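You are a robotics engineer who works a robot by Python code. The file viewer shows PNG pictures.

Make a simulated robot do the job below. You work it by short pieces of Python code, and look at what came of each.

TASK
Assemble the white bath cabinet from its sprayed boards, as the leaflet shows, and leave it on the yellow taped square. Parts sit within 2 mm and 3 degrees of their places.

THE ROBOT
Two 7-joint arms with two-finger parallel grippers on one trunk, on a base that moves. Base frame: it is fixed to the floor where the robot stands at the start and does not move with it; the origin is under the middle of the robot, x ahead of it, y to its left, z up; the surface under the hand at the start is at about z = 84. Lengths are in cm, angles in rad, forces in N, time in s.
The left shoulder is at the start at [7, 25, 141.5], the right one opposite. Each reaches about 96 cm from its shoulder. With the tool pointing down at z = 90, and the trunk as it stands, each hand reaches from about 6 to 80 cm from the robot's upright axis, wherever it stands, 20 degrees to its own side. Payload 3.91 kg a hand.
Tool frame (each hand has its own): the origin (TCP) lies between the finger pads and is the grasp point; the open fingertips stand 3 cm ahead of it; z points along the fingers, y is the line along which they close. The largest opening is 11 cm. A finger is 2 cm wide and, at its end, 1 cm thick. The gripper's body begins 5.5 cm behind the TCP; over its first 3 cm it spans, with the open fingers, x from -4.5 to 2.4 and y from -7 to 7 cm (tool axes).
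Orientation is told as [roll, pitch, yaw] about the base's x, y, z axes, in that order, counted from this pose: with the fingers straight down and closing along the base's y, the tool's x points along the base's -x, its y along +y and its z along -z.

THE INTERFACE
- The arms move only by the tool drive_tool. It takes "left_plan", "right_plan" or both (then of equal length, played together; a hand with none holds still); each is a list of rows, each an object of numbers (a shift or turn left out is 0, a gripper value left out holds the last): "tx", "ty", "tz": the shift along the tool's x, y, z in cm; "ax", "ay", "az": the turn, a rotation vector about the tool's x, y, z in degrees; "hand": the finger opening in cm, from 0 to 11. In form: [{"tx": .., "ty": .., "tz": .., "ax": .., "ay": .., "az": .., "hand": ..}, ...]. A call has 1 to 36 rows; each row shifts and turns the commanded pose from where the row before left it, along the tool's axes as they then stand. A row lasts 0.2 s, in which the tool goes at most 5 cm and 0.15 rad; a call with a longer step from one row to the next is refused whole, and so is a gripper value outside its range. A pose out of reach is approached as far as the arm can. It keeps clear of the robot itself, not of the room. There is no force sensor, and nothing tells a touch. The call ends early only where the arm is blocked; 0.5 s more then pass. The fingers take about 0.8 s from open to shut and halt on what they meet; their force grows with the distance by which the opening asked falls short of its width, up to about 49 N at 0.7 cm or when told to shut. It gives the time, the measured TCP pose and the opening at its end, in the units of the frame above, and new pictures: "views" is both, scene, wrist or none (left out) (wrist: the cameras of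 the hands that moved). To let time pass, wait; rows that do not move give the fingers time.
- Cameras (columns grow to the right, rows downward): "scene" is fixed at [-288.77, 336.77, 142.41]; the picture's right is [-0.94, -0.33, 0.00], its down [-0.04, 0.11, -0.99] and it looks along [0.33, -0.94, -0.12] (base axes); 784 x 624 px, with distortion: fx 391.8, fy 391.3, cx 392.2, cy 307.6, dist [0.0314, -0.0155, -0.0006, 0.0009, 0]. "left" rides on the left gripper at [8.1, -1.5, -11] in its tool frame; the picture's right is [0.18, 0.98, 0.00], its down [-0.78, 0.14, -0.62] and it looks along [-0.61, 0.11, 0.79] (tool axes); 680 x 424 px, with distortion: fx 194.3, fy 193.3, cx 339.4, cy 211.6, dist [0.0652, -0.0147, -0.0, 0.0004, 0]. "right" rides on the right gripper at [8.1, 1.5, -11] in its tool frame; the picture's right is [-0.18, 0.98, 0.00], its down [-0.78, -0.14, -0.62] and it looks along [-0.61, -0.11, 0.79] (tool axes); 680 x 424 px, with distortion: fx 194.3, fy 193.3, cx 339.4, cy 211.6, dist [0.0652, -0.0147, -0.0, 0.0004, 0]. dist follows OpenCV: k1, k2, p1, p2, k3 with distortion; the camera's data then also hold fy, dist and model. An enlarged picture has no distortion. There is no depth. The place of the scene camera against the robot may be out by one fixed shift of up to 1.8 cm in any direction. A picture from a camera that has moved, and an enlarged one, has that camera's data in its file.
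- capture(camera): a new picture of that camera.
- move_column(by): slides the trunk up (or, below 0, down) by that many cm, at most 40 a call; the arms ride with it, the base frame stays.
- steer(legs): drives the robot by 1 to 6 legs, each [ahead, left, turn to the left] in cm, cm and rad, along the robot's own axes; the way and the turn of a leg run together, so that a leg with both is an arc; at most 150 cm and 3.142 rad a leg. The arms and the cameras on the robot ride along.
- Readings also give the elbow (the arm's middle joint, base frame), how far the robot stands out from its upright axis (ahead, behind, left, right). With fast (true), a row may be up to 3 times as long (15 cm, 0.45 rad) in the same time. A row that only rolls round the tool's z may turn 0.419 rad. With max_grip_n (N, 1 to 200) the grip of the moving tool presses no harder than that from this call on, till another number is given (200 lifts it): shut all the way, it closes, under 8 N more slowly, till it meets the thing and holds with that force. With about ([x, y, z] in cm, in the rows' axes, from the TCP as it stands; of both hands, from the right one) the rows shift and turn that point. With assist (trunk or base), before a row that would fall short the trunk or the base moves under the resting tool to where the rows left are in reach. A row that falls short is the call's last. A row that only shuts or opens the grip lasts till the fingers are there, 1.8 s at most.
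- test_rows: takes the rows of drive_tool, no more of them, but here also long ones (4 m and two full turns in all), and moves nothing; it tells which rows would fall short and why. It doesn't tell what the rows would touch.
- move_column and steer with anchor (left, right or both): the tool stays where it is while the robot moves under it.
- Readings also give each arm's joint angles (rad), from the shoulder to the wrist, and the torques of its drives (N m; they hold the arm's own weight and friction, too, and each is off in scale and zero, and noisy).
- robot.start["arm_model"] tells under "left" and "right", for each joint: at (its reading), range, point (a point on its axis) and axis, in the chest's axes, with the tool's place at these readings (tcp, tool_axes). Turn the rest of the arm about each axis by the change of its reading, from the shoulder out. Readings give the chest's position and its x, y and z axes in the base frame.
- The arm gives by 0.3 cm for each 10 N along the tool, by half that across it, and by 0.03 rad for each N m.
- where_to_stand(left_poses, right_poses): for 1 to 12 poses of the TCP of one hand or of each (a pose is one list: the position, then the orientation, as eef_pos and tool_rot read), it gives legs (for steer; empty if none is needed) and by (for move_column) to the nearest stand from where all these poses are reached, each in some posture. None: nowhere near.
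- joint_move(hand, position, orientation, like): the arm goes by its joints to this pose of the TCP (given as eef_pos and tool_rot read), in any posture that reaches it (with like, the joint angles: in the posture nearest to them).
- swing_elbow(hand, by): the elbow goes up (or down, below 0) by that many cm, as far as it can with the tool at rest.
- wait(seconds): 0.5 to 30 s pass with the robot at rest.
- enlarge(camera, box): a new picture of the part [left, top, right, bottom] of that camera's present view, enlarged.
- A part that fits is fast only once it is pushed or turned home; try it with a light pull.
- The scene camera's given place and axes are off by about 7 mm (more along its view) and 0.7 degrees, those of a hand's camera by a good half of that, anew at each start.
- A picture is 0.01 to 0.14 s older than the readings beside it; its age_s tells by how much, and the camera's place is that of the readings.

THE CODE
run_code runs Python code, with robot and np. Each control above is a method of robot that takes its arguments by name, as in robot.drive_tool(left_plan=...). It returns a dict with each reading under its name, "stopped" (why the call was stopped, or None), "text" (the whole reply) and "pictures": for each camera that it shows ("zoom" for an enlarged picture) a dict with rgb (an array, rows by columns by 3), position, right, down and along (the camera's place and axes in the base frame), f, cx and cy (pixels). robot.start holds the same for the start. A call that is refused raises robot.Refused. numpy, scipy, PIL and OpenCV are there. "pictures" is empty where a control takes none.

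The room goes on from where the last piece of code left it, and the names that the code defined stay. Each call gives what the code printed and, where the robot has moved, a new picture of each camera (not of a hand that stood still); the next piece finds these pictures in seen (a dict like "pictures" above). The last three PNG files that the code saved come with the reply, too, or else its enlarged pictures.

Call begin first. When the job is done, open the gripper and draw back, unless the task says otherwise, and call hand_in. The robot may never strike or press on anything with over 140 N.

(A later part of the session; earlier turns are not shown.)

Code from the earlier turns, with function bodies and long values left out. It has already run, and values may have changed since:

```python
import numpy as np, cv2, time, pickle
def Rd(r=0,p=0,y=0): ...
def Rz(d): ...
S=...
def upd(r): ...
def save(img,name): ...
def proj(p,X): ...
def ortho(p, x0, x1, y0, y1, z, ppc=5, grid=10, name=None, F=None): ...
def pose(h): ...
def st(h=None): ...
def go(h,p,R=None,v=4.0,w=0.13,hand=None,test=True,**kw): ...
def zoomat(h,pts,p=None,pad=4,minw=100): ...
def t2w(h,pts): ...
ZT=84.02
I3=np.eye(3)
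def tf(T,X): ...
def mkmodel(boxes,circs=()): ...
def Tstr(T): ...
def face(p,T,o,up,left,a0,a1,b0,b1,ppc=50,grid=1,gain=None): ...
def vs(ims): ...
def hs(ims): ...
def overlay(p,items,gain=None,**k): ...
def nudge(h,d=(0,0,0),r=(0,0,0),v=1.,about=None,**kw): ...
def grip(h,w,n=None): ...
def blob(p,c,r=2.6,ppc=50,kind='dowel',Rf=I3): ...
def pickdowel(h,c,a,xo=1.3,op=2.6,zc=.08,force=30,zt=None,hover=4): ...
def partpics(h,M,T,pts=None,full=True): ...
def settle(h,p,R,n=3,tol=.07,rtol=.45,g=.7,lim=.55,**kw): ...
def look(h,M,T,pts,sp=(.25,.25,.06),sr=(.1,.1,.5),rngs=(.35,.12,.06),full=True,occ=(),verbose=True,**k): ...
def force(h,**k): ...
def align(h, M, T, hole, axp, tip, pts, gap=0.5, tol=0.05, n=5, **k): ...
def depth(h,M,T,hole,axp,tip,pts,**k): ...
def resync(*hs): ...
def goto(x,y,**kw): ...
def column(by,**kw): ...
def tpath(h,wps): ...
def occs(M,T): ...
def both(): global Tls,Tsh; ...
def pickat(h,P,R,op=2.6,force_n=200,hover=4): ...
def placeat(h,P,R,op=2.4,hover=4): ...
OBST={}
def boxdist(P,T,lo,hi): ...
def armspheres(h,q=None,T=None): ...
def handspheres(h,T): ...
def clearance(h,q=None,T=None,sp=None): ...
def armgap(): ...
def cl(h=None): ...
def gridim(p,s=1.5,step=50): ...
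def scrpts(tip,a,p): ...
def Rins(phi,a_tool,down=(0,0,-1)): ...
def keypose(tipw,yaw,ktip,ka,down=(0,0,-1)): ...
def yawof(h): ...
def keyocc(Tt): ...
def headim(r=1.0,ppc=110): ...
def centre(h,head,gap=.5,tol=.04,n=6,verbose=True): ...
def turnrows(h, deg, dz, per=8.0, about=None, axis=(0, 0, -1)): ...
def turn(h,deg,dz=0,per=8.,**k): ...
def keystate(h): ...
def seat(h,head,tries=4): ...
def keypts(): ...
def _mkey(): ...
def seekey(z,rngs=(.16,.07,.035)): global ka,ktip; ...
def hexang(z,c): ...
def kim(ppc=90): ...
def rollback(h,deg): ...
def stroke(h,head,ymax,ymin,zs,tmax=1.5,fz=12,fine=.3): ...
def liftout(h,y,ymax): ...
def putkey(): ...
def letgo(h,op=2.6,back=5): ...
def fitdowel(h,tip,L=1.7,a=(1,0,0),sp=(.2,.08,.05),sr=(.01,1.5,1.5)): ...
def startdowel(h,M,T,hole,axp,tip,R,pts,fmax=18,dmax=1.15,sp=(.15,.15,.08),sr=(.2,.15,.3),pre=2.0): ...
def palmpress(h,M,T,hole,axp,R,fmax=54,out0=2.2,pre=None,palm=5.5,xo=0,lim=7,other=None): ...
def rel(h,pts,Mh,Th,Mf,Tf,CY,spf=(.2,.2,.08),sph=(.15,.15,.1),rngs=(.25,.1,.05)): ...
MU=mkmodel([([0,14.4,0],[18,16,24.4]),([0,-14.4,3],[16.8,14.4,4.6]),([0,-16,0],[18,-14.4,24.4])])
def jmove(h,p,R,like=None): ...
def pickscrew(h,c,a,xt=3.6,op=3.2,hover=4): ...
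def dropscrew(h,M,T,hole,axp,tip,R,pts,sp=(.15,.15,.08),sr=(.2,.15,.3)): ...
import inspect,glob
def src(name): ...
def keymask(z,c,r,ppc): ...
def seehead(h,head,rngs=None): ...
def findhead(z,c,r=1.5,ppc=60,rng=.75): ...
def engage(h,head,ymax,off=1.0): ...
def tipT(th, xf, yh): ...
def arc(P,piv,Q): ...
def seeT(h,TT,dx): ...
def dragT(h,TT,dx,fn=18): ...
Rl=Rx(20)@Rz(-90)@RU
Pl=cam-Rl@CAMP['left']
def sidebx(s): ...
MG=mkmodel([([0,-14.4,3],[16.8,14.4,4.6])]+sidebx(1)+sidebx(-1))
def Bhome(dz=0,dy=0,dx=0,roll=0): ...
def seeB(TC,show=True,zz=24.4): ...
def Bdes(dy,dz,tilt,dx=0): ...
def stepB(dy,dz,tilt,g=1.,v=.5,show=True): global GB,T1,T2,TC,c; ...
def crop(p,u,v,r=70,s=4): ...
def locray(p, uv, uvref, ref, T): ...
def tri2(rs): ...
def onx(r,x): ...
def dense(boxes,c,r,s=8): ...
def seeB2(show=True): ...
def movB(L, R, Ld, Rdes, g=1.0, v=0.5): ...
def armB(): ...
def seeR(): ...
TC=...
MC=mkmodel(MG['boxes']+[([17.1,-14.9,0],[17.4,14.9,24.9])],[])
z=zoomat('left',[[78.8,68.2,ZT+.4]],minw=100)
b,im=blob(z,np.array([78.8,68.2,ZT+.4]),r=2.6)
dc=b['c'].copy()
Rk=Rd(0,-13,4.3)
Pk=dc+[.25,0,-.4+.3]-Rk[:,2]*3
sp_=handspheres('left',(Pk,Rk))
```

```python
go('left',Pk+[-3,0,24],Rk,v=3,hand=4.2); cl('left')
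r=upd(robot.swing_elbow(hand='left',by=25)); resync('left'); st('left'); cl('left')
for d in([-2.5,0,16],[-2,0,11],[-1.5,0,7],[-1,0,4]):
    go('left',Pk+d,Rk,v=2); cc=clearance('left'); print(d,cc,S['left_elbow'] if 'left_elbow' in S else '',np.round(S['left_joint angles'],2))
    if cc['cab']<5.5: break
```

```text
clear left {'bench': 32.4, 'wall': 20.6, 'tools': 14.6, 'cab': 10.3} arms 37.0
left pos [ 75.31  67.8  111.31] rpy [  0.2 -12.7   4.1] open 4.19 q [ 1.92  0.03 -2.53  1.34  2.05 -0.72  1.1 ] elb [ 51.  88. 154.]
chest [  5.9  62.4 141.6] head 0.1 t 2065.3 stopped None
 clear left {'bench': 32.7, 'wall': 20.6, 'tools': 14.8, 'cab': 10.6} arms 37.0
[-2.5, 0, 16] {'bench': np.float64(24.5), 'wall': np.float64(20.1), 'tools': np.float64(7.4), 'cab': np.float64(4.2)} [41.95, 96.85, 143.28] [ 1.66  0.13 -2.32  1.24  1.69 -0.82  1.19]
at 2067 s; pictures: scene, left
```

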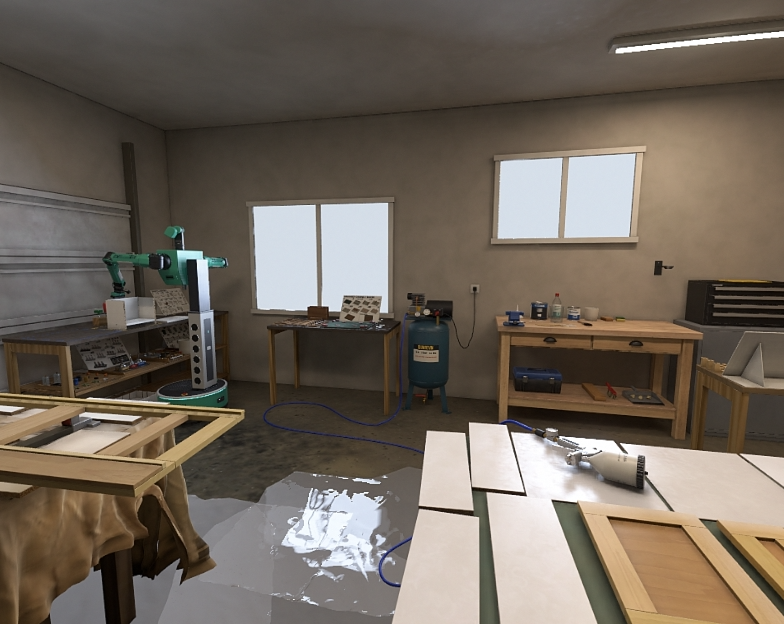

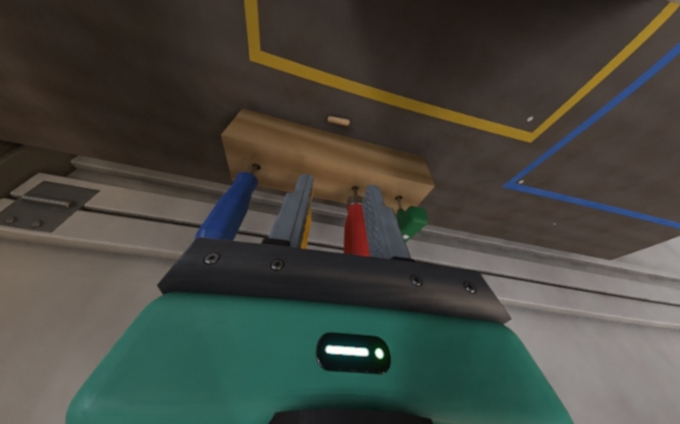

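```python
def cl2(h):
    sp=armspheres(h); a=clearance(h,sp=sp[:24]); b_=clearance(h,sp=sp[24:]); print(' arm',{k:float(v) for k,v in a.items()},'hand',{k:float(v) for k,v in b_.items()}); return a,b_
for d in([-1.2,0,12],[-1.2,0,8],[-1,0,5],[-.8,0,2.5]):
    go('left',Pk+d,Rk,v=2); a,b_=cl2('left')
    if a['cab']<4:
        r=upd(robot.swing_elbow(hand='left',by=10)); resync('left'); a,b_=cl2('left')
        if a['cab']<4: break
st('left')
```

```text
arm {'bench': 28.8, 'wall': 21.4, 'tools': 12.3, 'cab': 10.5} hand {'bench': 20.4, 'wall': 18.8, 'tools': 3.6, 'cab': 4.3}
 arm {'bench': 24.9, 'wall': 21.3, 'tools': 9.3, 'cab': 7.8} hand {'bench': 16.5, 'wall': 18.6, 'tools': 2.6, 'cab': 4.4}
 arm {'bench': 21.9, 'wall': 21.1, 'tools': 7.2, 'cab': 5.9} hand {'bench': 13.5, 'wall': 18.4, 'tools': 2.4, 'cab': 4.6}
 arm {'bench': 19.4, 'wall': 20.8, 'tools': 5.7, 'cab': 4.2} hand {'bench': 11.0, 'wall': 18.1, 'tools': 2.1, 'cab': 4.9}
left pos [77.78 68.37 89.62] rpy [ -0.2 -13.1   4.3] open 4.19 q [ 1.29  0.07 -2.12  0.85  1.5  -0.83  1.03] elb [ 51.  89. 129.]
chest [  6.   62.4 141.3] head 0.1 t 2070.5 stopped None
at 2071 s; pictures: scene, left
```

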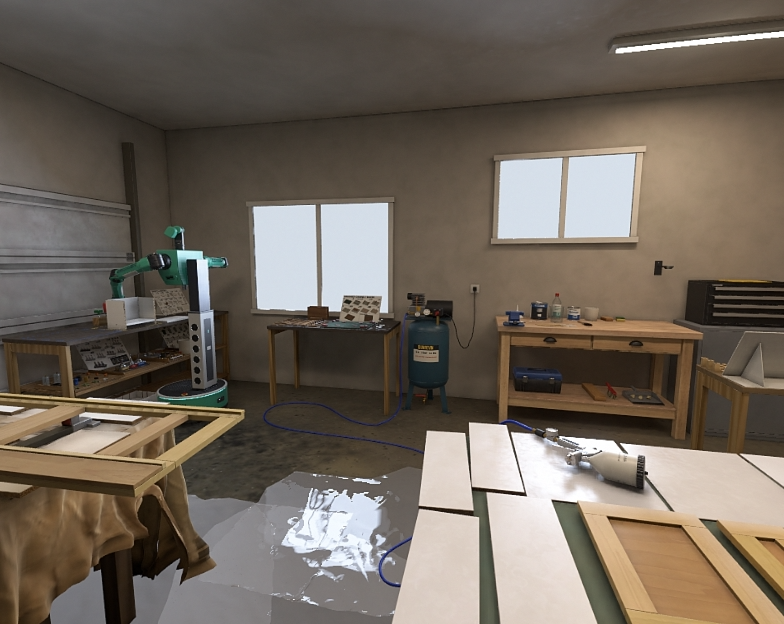

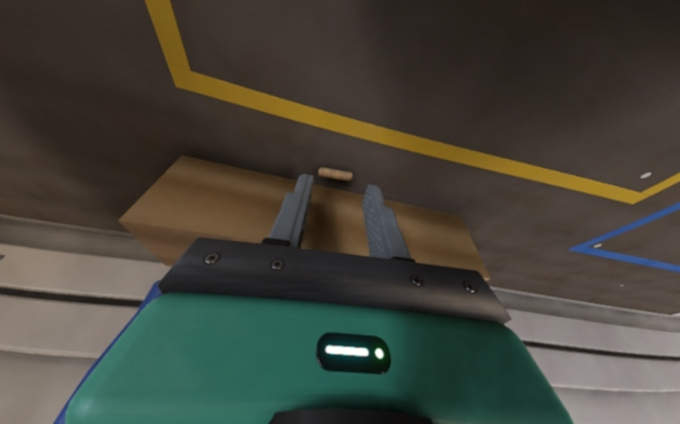

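```python
z=zoomat('left',[dc]); b,im=blob(z,dc,r=2.3); dc=b['c']; Pk=dc+[.1,0,-.4+.26]-Rk[:,2]*3; print(dc,Pk)
settle('left',Pk+[0,0,.9],Rk,n=2,v=1); nudge('left',Pk-pose('left')[0],v=.4); print(force('left'),pose('left')[0]); cl2('left')
o=grip('left',0,20); print(o); Hk=pose('left')[0][2]
nudge('left',[-.6,0,2],v=.7); print(S['left_opening']); z=zoomat('left',t2w('left',[[0,0,2.6]])); save(z['rgb'],'a.png')
if 2.6<o<3.1:
    nudge('left',[-.6,0,10],v=2); cl2('left'); nudge('left',[-1,0,16],v=3); cl2('left')
```

```text
[78.782 68.101 84.42 ] [78.209 68.051 87.203]
[ 1.3 -0.2 -0.4] [78.123 68.206 87.18 ]
 arm {'bench': 16.9, 'wall': 20.5, 'tools': 4.7, 'cab': 2.3} hand {'bench': 8.5, 'wall': 17.8, 'tools': 1.8, 'cab': 5.2}
2.91
2.91
 arm {'bench': 29.0, 'wall': 21.9, 'tools': 12.8, 'cab': 10.2} hand {'bench': 20.6, 'wall': 19.2, 'tools': 4.2, 'cab': 3.8}
 arm {'bench': 44.8, 'wall': 22.8, 'tools': 27.1, 'cab': 22.5} hand {'bench': 36.4, 'wall': 20.1, 'tools': 18.2, 'cab': 14.1}
at 2080 s; pictures: scene, left, a.png
```

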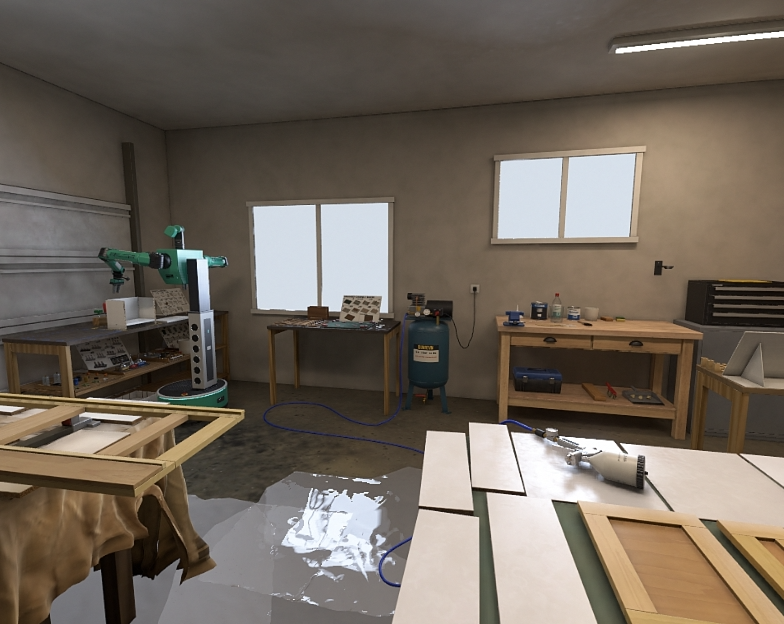

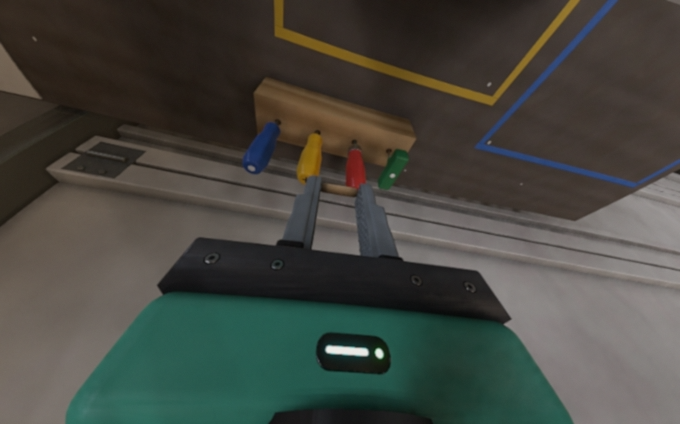

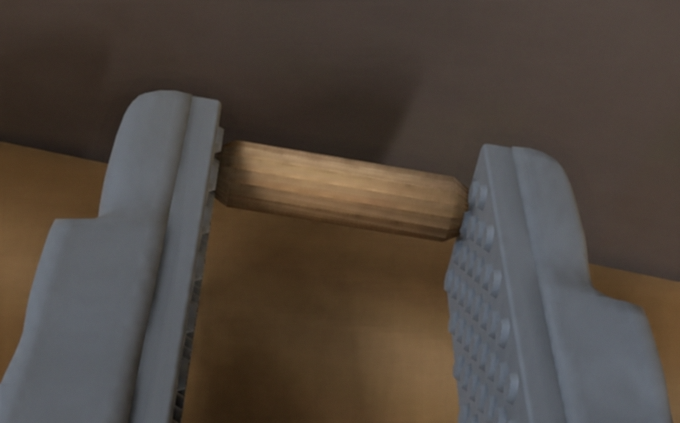

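```python
go('left',[66,90,120],Rk,v=4); Rk2=Rz(-94.3)@Rk; go('left',[56,110,112],Rk2,v=4); cl2('left')
go('left',[56,110,94],Rk2,v=3); cl2('left')
placeat('left',np.array([56,110,Hk+.03]),Rk2,op=4.2,hover=3)
dc=t2w('left',[0.1,0,2.6]); dc[2]=ZT+.4; z=zoomat('left',[dc]); b,im=blob(z,dc,r=2.6); print(b)
pickdowel('left',b['c'],[-1,0,0],force=200,zc=0); nudge('left',[0,0,8],v=2)
tipL=fitdowel('left',pickdowel.ct+[1.5,0,0]); save(hs([pickdowel.im,fitdowel.im]),'a.png'); st('left'); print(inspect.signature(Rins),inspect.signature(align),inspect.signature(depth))
```

```text
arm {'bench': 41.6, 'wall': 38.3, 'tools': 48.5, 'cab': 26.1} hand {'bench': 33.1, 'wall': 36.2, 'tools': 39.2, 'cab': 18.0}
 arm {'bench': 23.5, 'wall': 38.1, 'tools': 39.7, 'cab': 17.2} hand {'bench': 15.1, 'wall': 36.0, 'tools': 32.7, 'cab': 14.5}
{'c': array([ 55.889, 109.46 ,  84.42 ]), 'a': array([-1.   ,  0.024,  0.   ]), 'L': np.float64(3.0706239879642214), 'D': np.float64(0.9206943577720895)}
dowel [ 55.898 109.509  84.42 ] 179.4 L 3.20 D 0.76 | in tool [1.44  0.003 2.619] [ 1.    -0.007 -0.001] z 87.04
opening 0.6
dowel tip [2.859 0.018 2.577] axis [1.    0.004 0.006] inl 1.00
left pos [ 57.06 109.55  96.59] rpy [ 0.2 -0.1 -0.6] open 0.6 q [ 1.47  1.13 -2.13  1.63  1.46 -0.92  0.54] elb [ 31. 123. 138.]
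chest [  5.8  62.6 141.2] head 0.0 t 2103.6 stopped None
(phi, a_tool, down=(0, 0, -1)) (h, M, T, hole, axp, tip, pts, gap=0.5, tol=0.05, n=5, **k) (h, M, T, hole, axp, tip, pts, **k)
at 2104 s; pictures: scene, left, a.png
```

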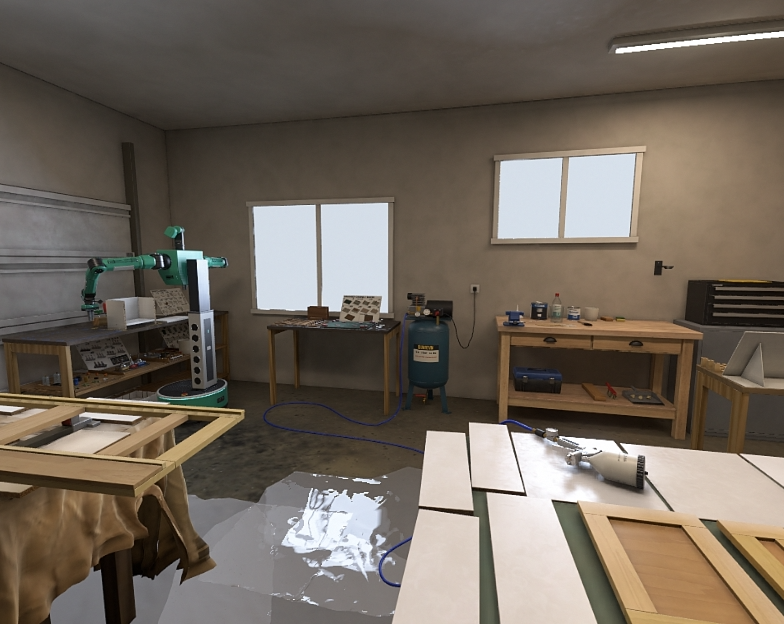

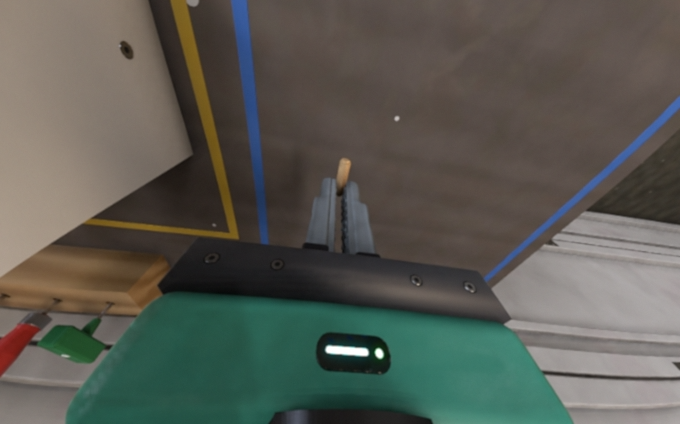

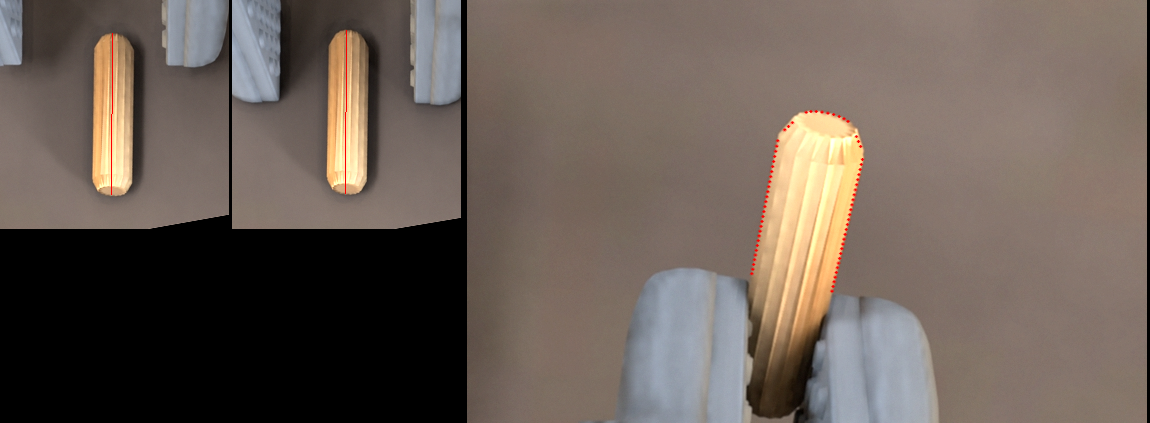

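```python
f1=face(look.pp[1],TC,[0,0,24.4],[1,0,0],[0,1,0],11,18.5,14,16.5,ppc=70,grid=1)
nudge('left',[0,0,20],v=4)
dc=np.array([71.4,6.8,ZT+.4]); go('right',[66,8,104],Rd(0,0,-90),v=4); cl('right')
z=zoomat('right',[dc]); b,im=blob(z,dc,r=2.6); print(b)
pickdowel('right',b['c'],b['a']*np.sign(b['a'][1]),force=200,zc=0); nudge('right',[-3,0,10],v=2)
tipR=fitdowel('right',pickdowel.ct+[1.5,0,0]); save(hs([f1,pickdowel.im,fitdowel.im]),'a.png'); st('right')
for ph in(0,-60): print(Rins(ph,[1,0,0]).round(2))
```

```text
clear right {'bench': 25.7, 'wall': 26.3, 'tools': 43.0, 'cab': 43.1} arms 37.0
{'c': array([71.203,  6.54 , 84.42 ]), 'a': array([-0.193, -0.981,  0.   ]), 'L': np.float64(3.122463614403424), 'D': np.float64(0.7765896430334271)}
dowel [71.196  6.541 84.42 ] 78.6 L 3.22 D 0.76 | in tool [1.313 0.074 2.621] [1.    0.022 0.001] z 87.04
opening 0.61
dowel tip [2.824 0.021 2.59 ] axis [1.    0.015 0.006] inl 1.00
right pos [67.8   5.31 98.56] rpy [  -0.2    0.1 -101.4] open 0.61 q [ 1.04  1.   -1.35  1.08  1.43 -1.24  1.84] elb [ 33.   5. 130.]
chest [  5.9  62.5 141.6] head 0.1 t 2117.7 stopped None
[[ 0.  0.  1.]
 [ 0.  1.  0.]
 [-1.  0.  0.]]
[[ 0.    0.87  0.5 ]
 [ 0.    0.5  -0.87]
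 [-1.    0.    0.  ]]
at 2118 s; pictures: scene, right, left, a.png
```

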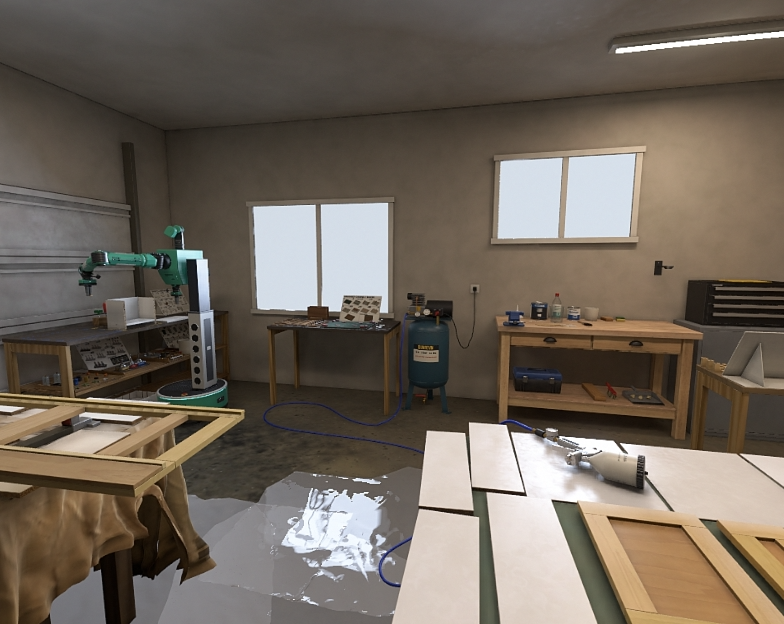

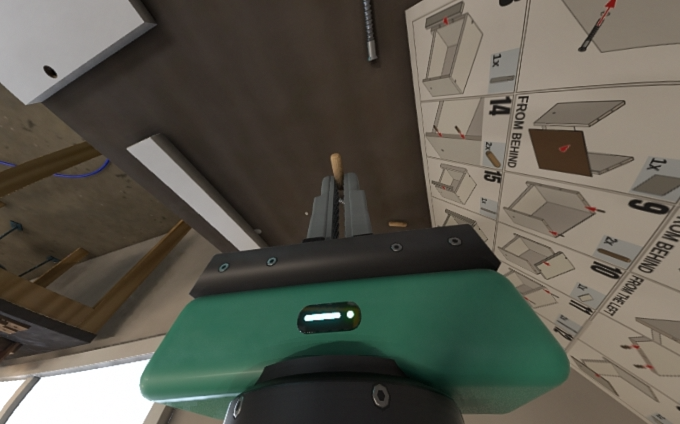

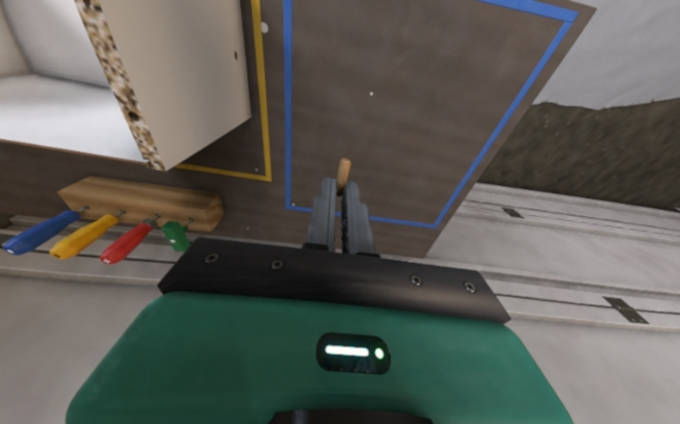

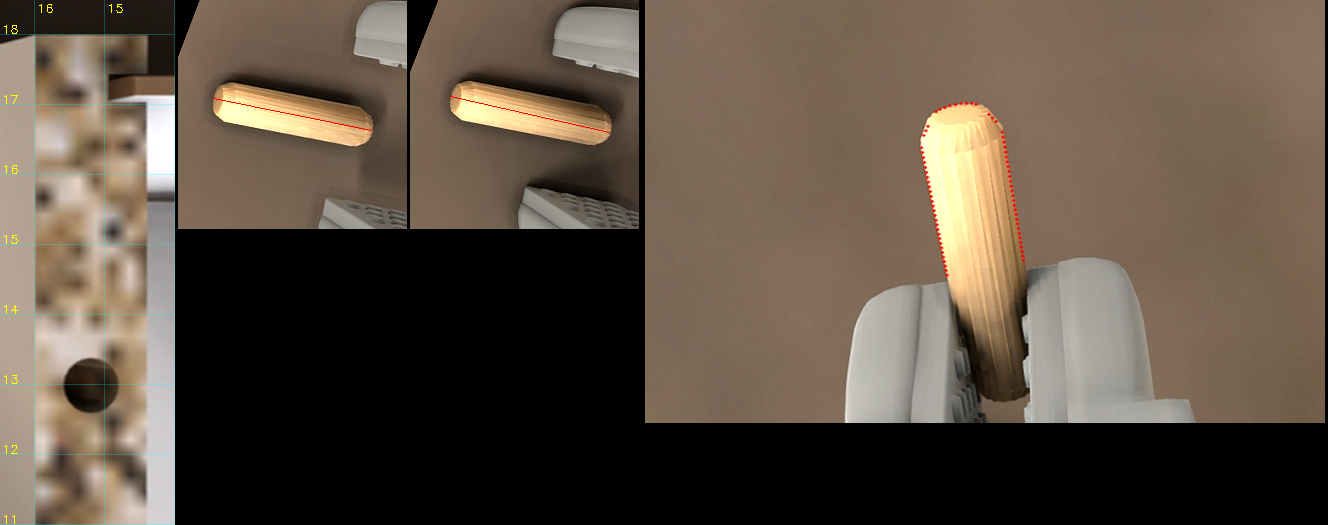

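```python
go('right',[50,20,118],Rd(0,0,0),v=4); go('left',[52,100,122],Rd(0,0,0),v=4); goto(0,77); st(); cl()
MSl=mkmodel([([0,14.4,0],[18,16,24.4])]); MSr=mkmodel([([0,-16,0],[18,-14.4,24.4])])
hl=np.array([12.99,15.2,24.4]); hr=np.array([12.99,-15.2,24.4])
ptl=[np.array([[18,16,24.4],[12,16,22]]),np.array([[0,16,24.4],[2,16,21]])]; ptr=[p*[1,-1,1] for p in ptl]
RL=Rins(-60,[1,.004,.006]); RR_=Rins(60,[1,.015,.006])
PL=tf(TC,hl)+[0,0,3]-RL@tipL; PR=tf(TC,hr)+[0,0,3]-RR_@tipR; print(PL,PR)
print(tpath('left',[(PL+[-2,12,6],Rins(-30,[1,0,0])),(PL+[-2,4,2],RL),(PL,RL)]))
print(tpath('right',[(PR+[-2,-12,6],Rins(30,[1,0,0])),(PR+[-2,-4,2],RR_),(PR,RR_)]))
go('left',PL+[-2,12,6],Rins(-30,[1,0,0]),v=3); go('left',PL+[-2,4,2],RL,v=3); go('left',PL,RL,v=2); cl('left'); st('left')
TL=look('left',MSl,TC,ptl,rngs=(.6,.25,.1,.06),sp=(.3,.3,.15),sr=(.3,.2,.6)); print(Tstr(TL),Tstr(TC))
save(vs([overlay(look.pp[0],[(MSl,TL)]),hs([overlay(p,[(MSl,TL)]) for p in look.pp[1:]])]),'a.png')
```

```text
base [ 0.012 76.915 -0.   ] None
left pos [ 47.5  114.52 121.69] rpy [ 0.1  0.1 -0.1] open 0.6 q [ 1.84  1.29 -1.91  2.11  1.59 -1.46  0.81] elb [ 20. 140. 144.]
right pos [ 45.13  34.24 118.08] rpy [-0.4 -0.1 -0.1] open 0.61 q [ 1.18  1.43 -1.28  2.12  1.47 -1.52  0.68] elb [ 15.  13. 140.]
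chest [  1.   76.9 141.6] head -0.0 t 2124.2 stopped None
 clear left {'bench': 43.4, 'wall': 46.7, 'tools': 50.5, 'cab': 24.4} arms 37.0
 clear right {'bench': 39.6, 'wall': 44.9, 'tools': 43.1, 'cab': 25.5} arms 37.0
[ 54.562  93.986 114.332] [ 53.854  59.164 114.223]
every row is in reach
every row is in reach
 clear left {'bench': 19.9, 'wall': 42.0, 'tools': 35.6, 'cab': 5.2} arms 37.0
left pos [ 54.61  93.85 114.4 ] rpy [-60.4 -90.    0.3] open 0.6 q [ 0.05  0.64 -0.28  1.94 -1.19  0.62  1.88] elb [ 11. 125. 110.]
chest [  1.   76.8 141.7] head -0.0 t 2133.2 stopped None
fit shift [ 0.01 -0.05 -0.07] rot [-0.16 -0.01  0.16] sd [0.234 0.185 0.042] [0.26 0.11 0.48] n 150 med 0.007 inl 0.96 
[42.58 76.82 83.99] [-0.02 -0.04 -1.14] [42.53 76.93 84.02] [ 0.14 -0.02 -1.3 ]
at 2133 s; pictures: scene, right, left, a.png
```

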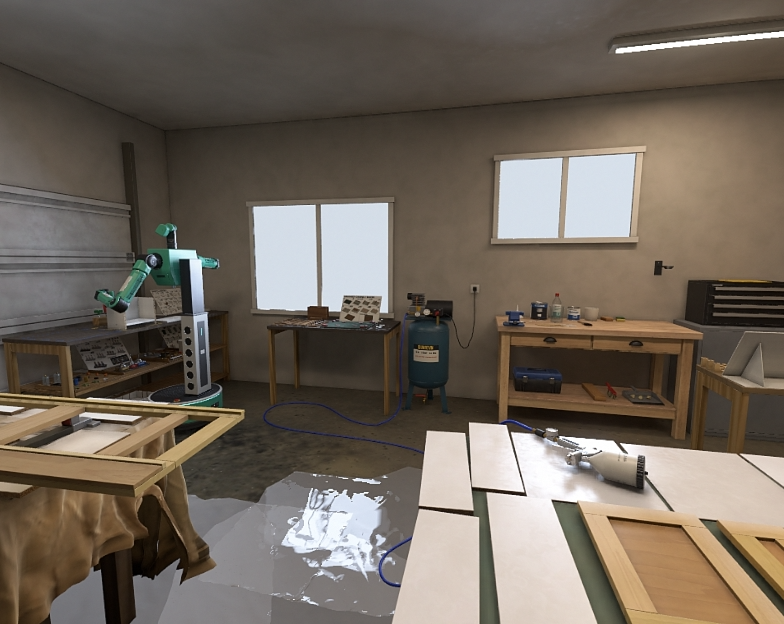

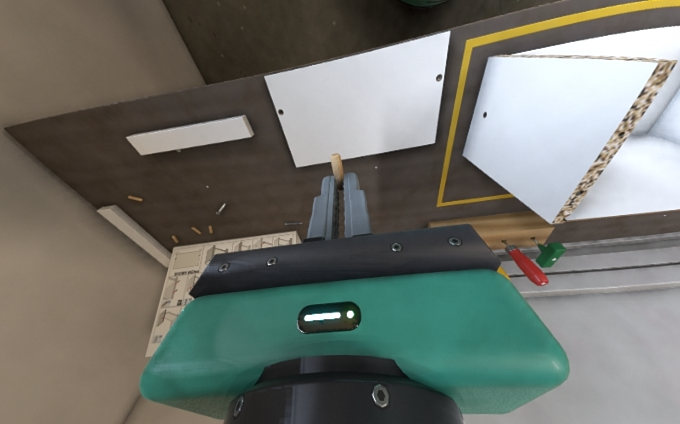

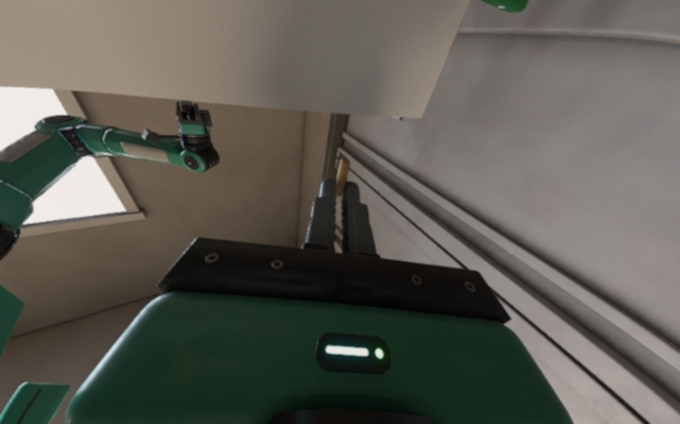

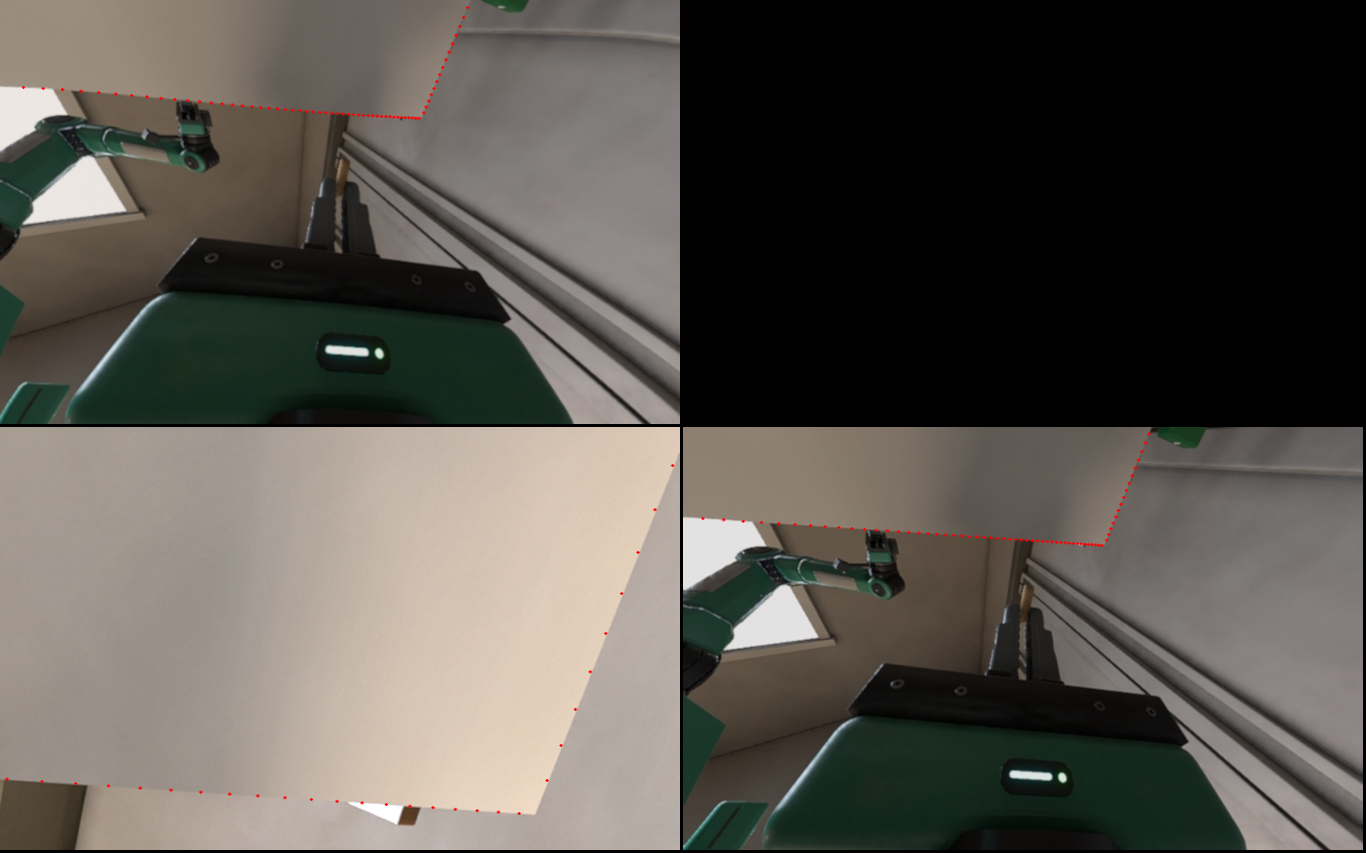

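```python
RL=Rins(-86,[1,.004,.006]); PL=tf(TC,hl)+[0,0,2]-RL@tipL
print(tpath('left',[(PL,RL),(PL-[0,0,3.2],RL)]))
go('left',PL,RL,v=2); cl('left'); st('left')
TL=look('left',MSl,TC,ptl,rngs=(.6,.25,.1,.06),sp=(.3,.3,.15),sr=(.3,.2,.6)); print(Tstr(TL),Tstr(TC))
save(hs([overlay(p,[(MSl,TL)]) for p in look.pp[::2]]),'a.png')
```

```text
every row is in reach
 clear left {'bench': 19.0, 'wall': 37.0, 'tools': 31.3, 'cab': 7.5} arms 37.0
left pos [ 55.68  94.15 113.45] rpy [-46.3 -89.7 -39.9] open 0.6 q [ 0.29  0.6  -0.35  1.64 -0.97  1.18  1.72] elb [ 19. 124. 110.]
chest [  1.   76.8 141.7] head -0.0 t 2134.5 stopped None
fit shift [ 0.01 -0.01 -0.02] rot [-0.02 -0.05  0.08] sd [0.064 0.048 0.006] [0.26 0.12 0.44] n 116 med 0.007 inl 0.98 
[42.57 76.9  84.  ] [ 0.12 -0.07 -1.22] [42.53 76.93 84.02] [ 0.14 -0.02 -1.3 ]
at 2135 s; pictures: scene, left, a.png
```

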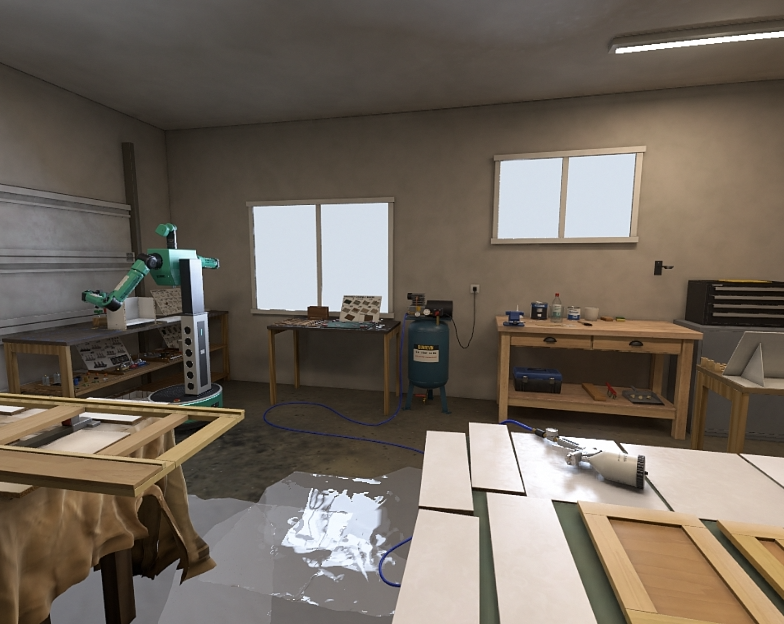

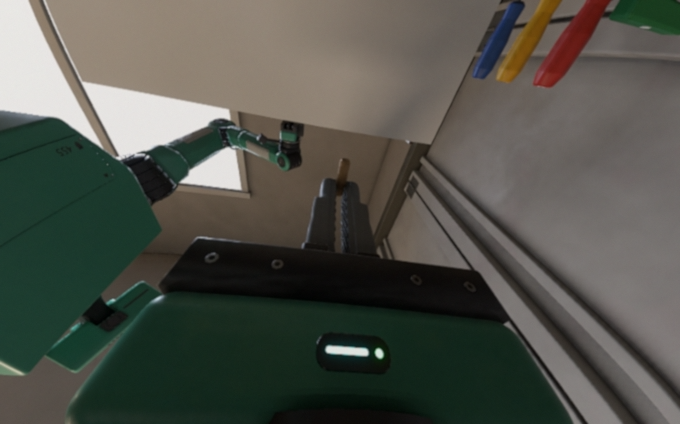

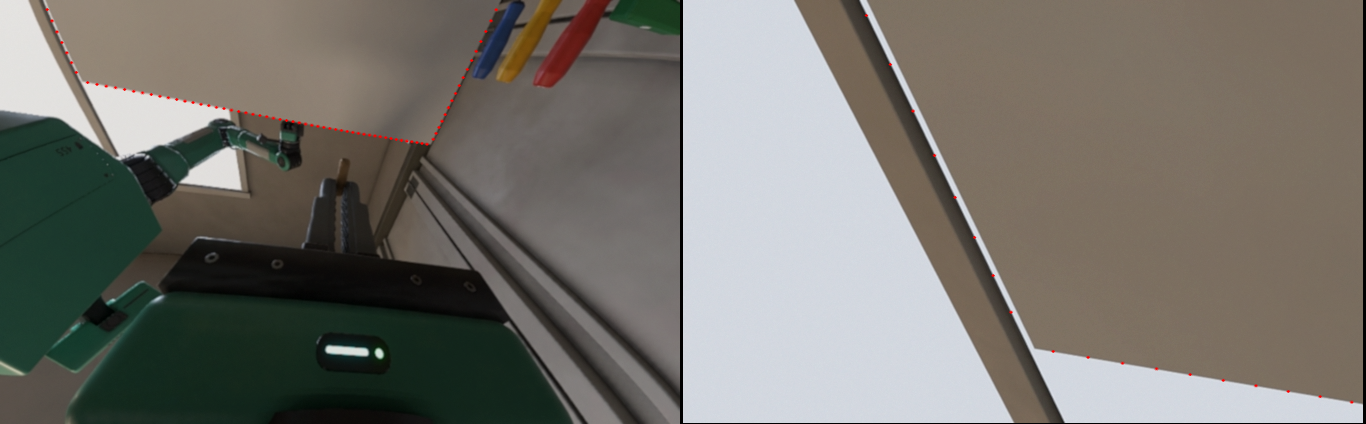

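```python
RL=Rins(-80,[1,.004,.006])
TL=startdowel('left',MSl,TL,hl,[0,0,-1],tipL,RL,ptl,sr=(.2,.15,.3))
save(hs([overlay(p,[(MSl,TL)]) for p in look.pp[1:]]),'a.png')
```

```text
clear left {'bench': 19.1, 'wall': 38.2, 'tools': 32.4, 'cab': 6.9} arms 37.0
fit shift [ 0.1  -0.08 -0.08] rot [-0.06 -0.02  0.06] sd [0.041 0.035 0.005] [0.19 0.07 0.26] n 117 med 0.004 inl 0.96 
  align lat [-0.02 -0.02  0.  ] gap 0.55 sd [0.04 0.03 0.01] inl 0.97
  align lat [-0.01 -0.09  0.  ] gap 0.24 sd [0.04 0.03 0.01] inl 0.99
  align lat [-0.03  0.04  0.  ] gap 0.26 sd [0.04 0.03 0.01] inl 0.99
-0.15:0 0.04:0 0.27:0 0.30:1 0.32:5 0.56:7 0.69:11 0.56:13 0.89:15 0.96:18 1.03:19 depth 1.04 [0.01 0.09 0.  ] [  0.4  -1.  -19.5]
at 2145 s; pictures: scene, left, a.png
```

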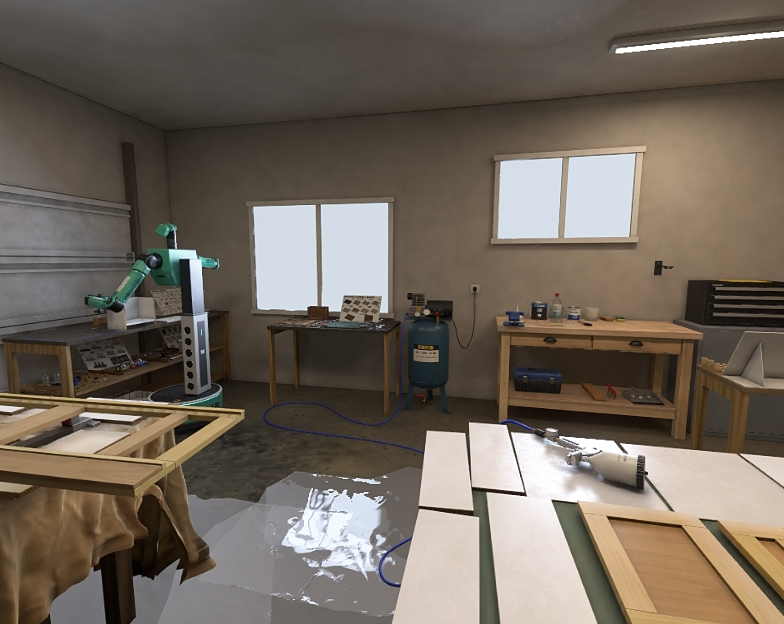

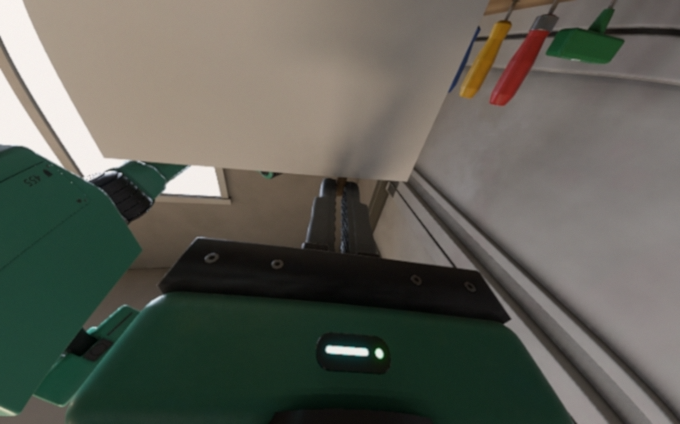

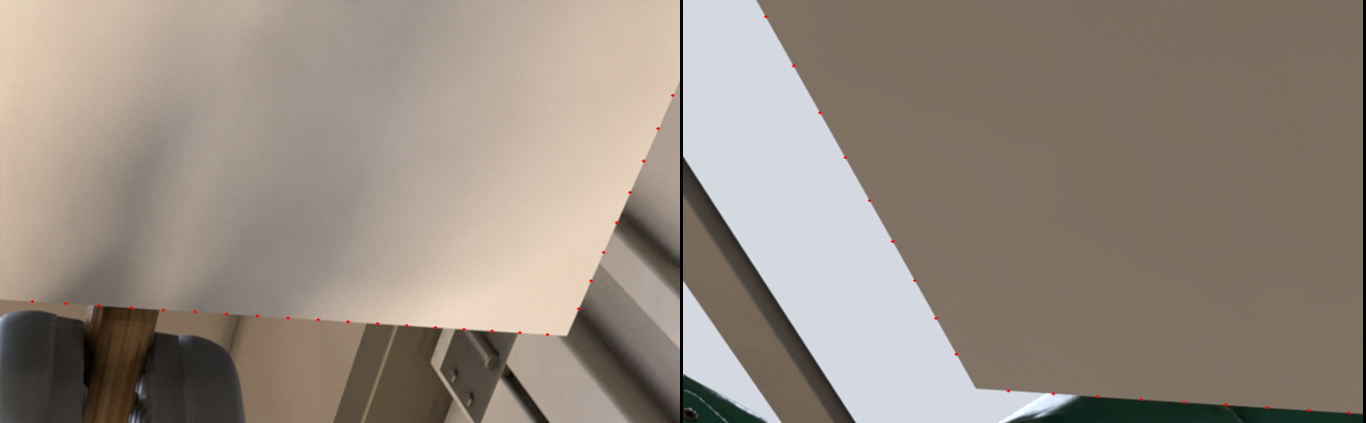

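```python
letgo('left',op=2.6,back=6); nudge('left',[-2,4,8],v=3)
RR_=Rins(82,[1,.015,.006]); PR=tf(TC,hr)+[0,0,2]-RR_@tipR
print(tpath('right',[(PR+[-2,-12,6],Rins(30,[1,0,0])),(PR+[-1,-4,2],RR_),(PR,RR_)]))
go('right',PR+[-2,-12,6],Rins(30,[1,0,0]),v=3); go('right',PR+[-1,-4,2],RR_,v=3); go('right',PR,RR_,v=2); cl('right'); st('right')
TR=look('right',MSr,TL,ptr,rngs=(.6,.25,.1,.06),sp=(.3,.3,.15),sr=(.3,.2,.6)); print(Tstr(TR),Tstr(TL))
save(hs([overlay(p,[(MSr,TR)]) for p in look.pp[1:]]),'a.png')
```

```text
every row is in reach
 clear right {'bench': 18.7, 'wall': 38.6, 'tools': 24.8, 'cab': 7.8} arms 37.0
right pos [ 54.81  58.77 113.48] rpy [-76.1 -89.2 158.1] open 0.61 q [ 0.22  0.62 -0.3   1.7  -0.99  1.11  1.71] elb [ 16.  29. 110.]
chest [  1.   77.  141.7] head -0.0 t 2158.4 stopped None
fit shift [-0.02 -0.   -0.11] rot [ 0.02 -0.07 -0.12] sd [0.062 0.049 0.006] [0.25 0.11 0.44] n 112 med 0.007 inl 0.94 
[42.55 76.71 83.94] [-0.19 -0.09 -1.15] [42.52 76.69 84.05] [-0.21 -0.01 -1.03]
at 2158 s; pictures: scene, right, left, a.png
```

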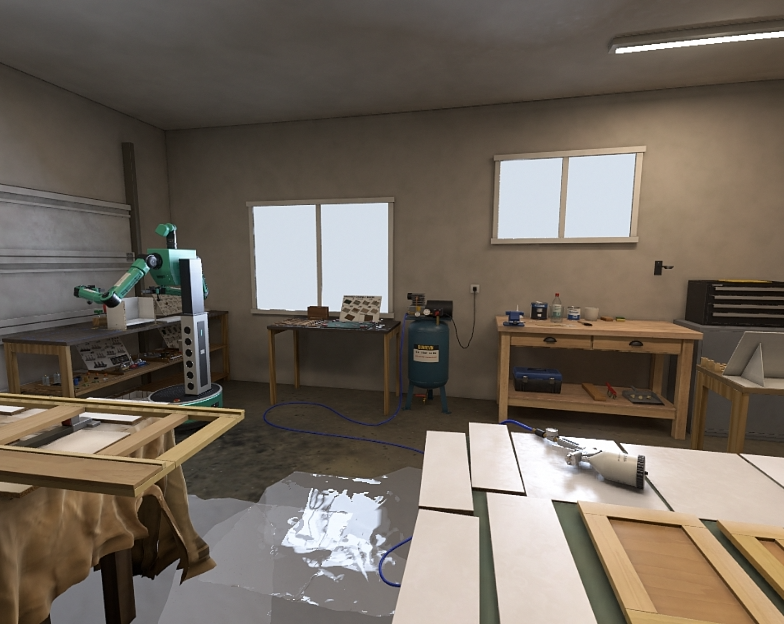

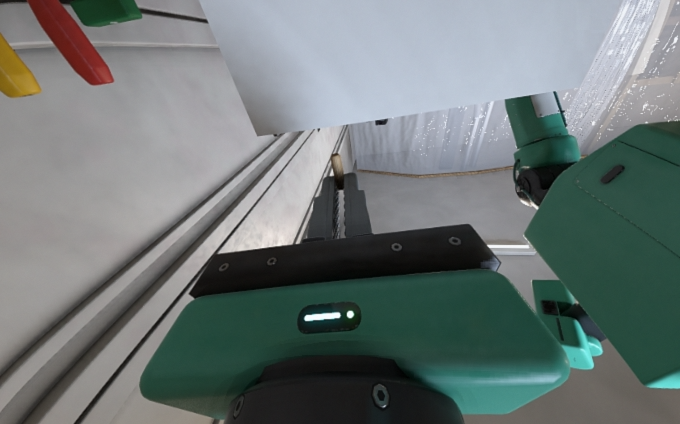

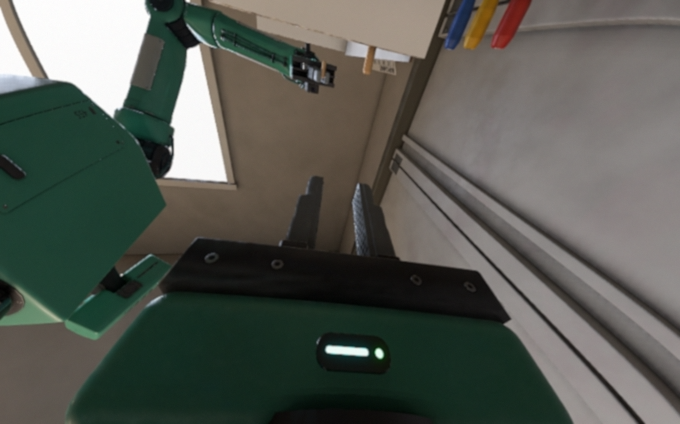

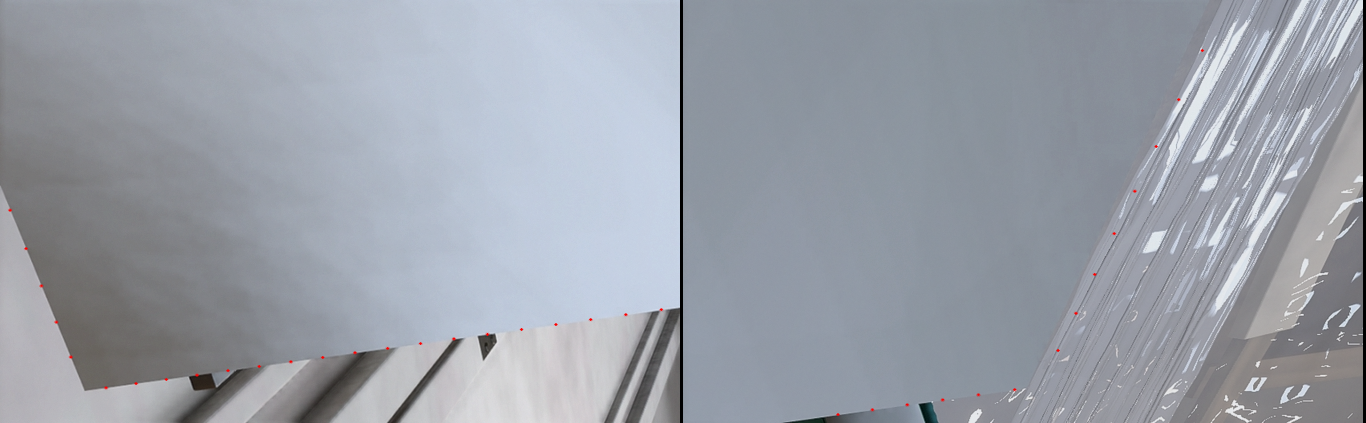

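```python
f=face(look.pp[2],TR,[0,-16,0],[0,0,1],[-1,0,0],20.5,24.8,-1.2,1.2,ppc=120,grid=0,gain=1).astype(float)
m=np.median(f[100:,-60:].reshape(-1,3),0); g=np.clip((f-m)*8+128,0,255); 
for k in range(-10,11): cv2.line(g,(int(144+k*12),0),(int(144+k*12),14 if k else 40),(255,0,0),1)
save(hs([f,g]),'a.png')
```

```text
at 2158 s; pictures: a.png
```

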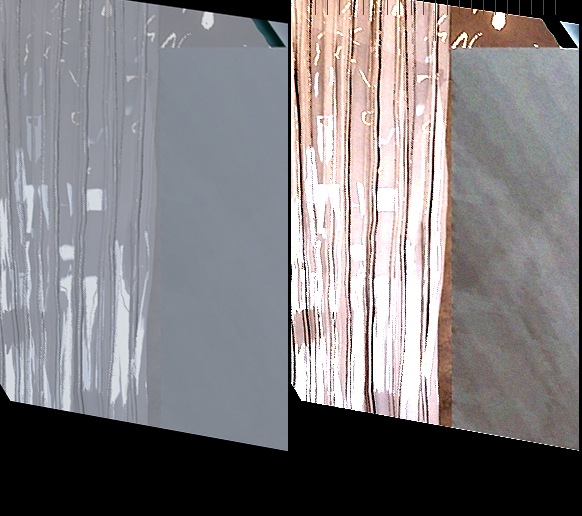

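```python
partpics0=partpics
def partpics_c(h,M,T,pts=None,full=True):
    out=partpics0(h,M,T,pts,False); p=out[-1]; f=cv2.GaussianBlur(p['rgb'].astype(np.float32),(0,0),1.2); c_=f[...,0]-f[...,1]
    uv=proj(p,tf(T,np.array([1.,-16,23]))).astype(int); c0=np.median(c_[uv[1]-15:uv[1]+15,uv[0]-15:uv[0]+15])
    g=np.clip((c_-c0)*25,0,120)+40; p['g']=np.sqrt(np.repeat(g[...,None],3,2)+4).astype(np.float32); p['gi']=g
    return out
partpics=partpics_c
TR=look('right',MSr,TR,ptr,rngs=(.25,.1,.06),sp=(.3,.3,.15),sr=(.3,.2,.6)); print(Tstr(TR))
f=face(look.pp[1],TR,[0,-16,0],[0,0,1],[-1,0,0],20.5,24.8,-1.2,1.2,ppc=120,grid=0,gain=1).astype(float)
m=np.median(f[100:300,-60:].reshape(-1,3),0); g=np.clip((f-m)*8+128,0,255); cv2.line(g,(144,0),(144,200),(255,0,0),1)
save(hs([g,np.repeat(look.pp[1]['gi'][...,None],3,2)]),'a.png')
```

```text
fit shift [0.06 0.1  0.03] rot [-0.01  0.01 -0.01] sd [0.064 0.051 0.007] [0.27 0.12 0.46] n 35 med 0.001 inl 1.00 
[42.62 76.81 83.97] [-0.2  -0.08 -1.16]
at 2158 s; pictures: a.png
```

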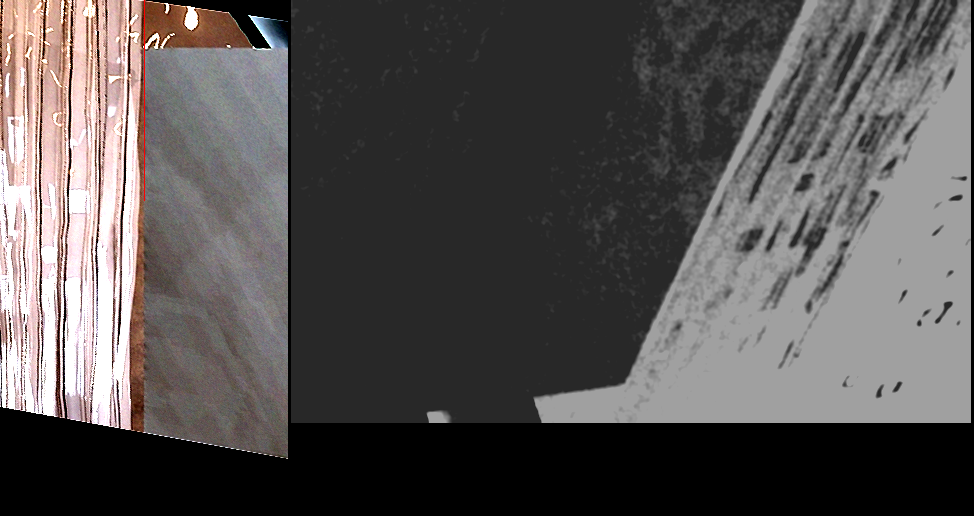

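```python
try:
    TR=startdowel('right',MSr,TR,hr,[0,0,-1],tipR,RR_,ptr,sr=(.2,.15,.3))
    save(hs([overlay(p,[(MSr,TR)]) for p in look.pp]),'a.png')
    letgo('right',op=2.6,back=6); nudge('right',[-2,-4,8],v=3)
finally:
    partpics=partpics0
```

```text
clear right {'bench': 18.7, 'wall': 38.4, 'tools': 24.7, 'cab': 7.6} arms 37.0
fit shift [-0.07 -0.1  -0.09] rot [0.   0.06 0.06] sd [0.039 0.038 0.007] [0.19 0.08 0.26] n 33 med 0.002 inl 1.00 
  align lat [ 0.04 -0.08  0.  ] gap 0.47 sd [0.04 0.04 0.02] inl 1.00
  align lat [ 0.04 -0.04  0.  ] gap 0.29 sd [0.04 0.04 0.02] inl 0.97
-0.15:1 0.09:1 0.27:2 0.43:5 0.46:6 0.58:8 0.71:10 0.91:9 1.17:9 depth 1.17 [-0.    0.08  0.  ] [ 0.3 -2.2 -8.8]
at 2169 s; pictures: scene, right, a.png
```

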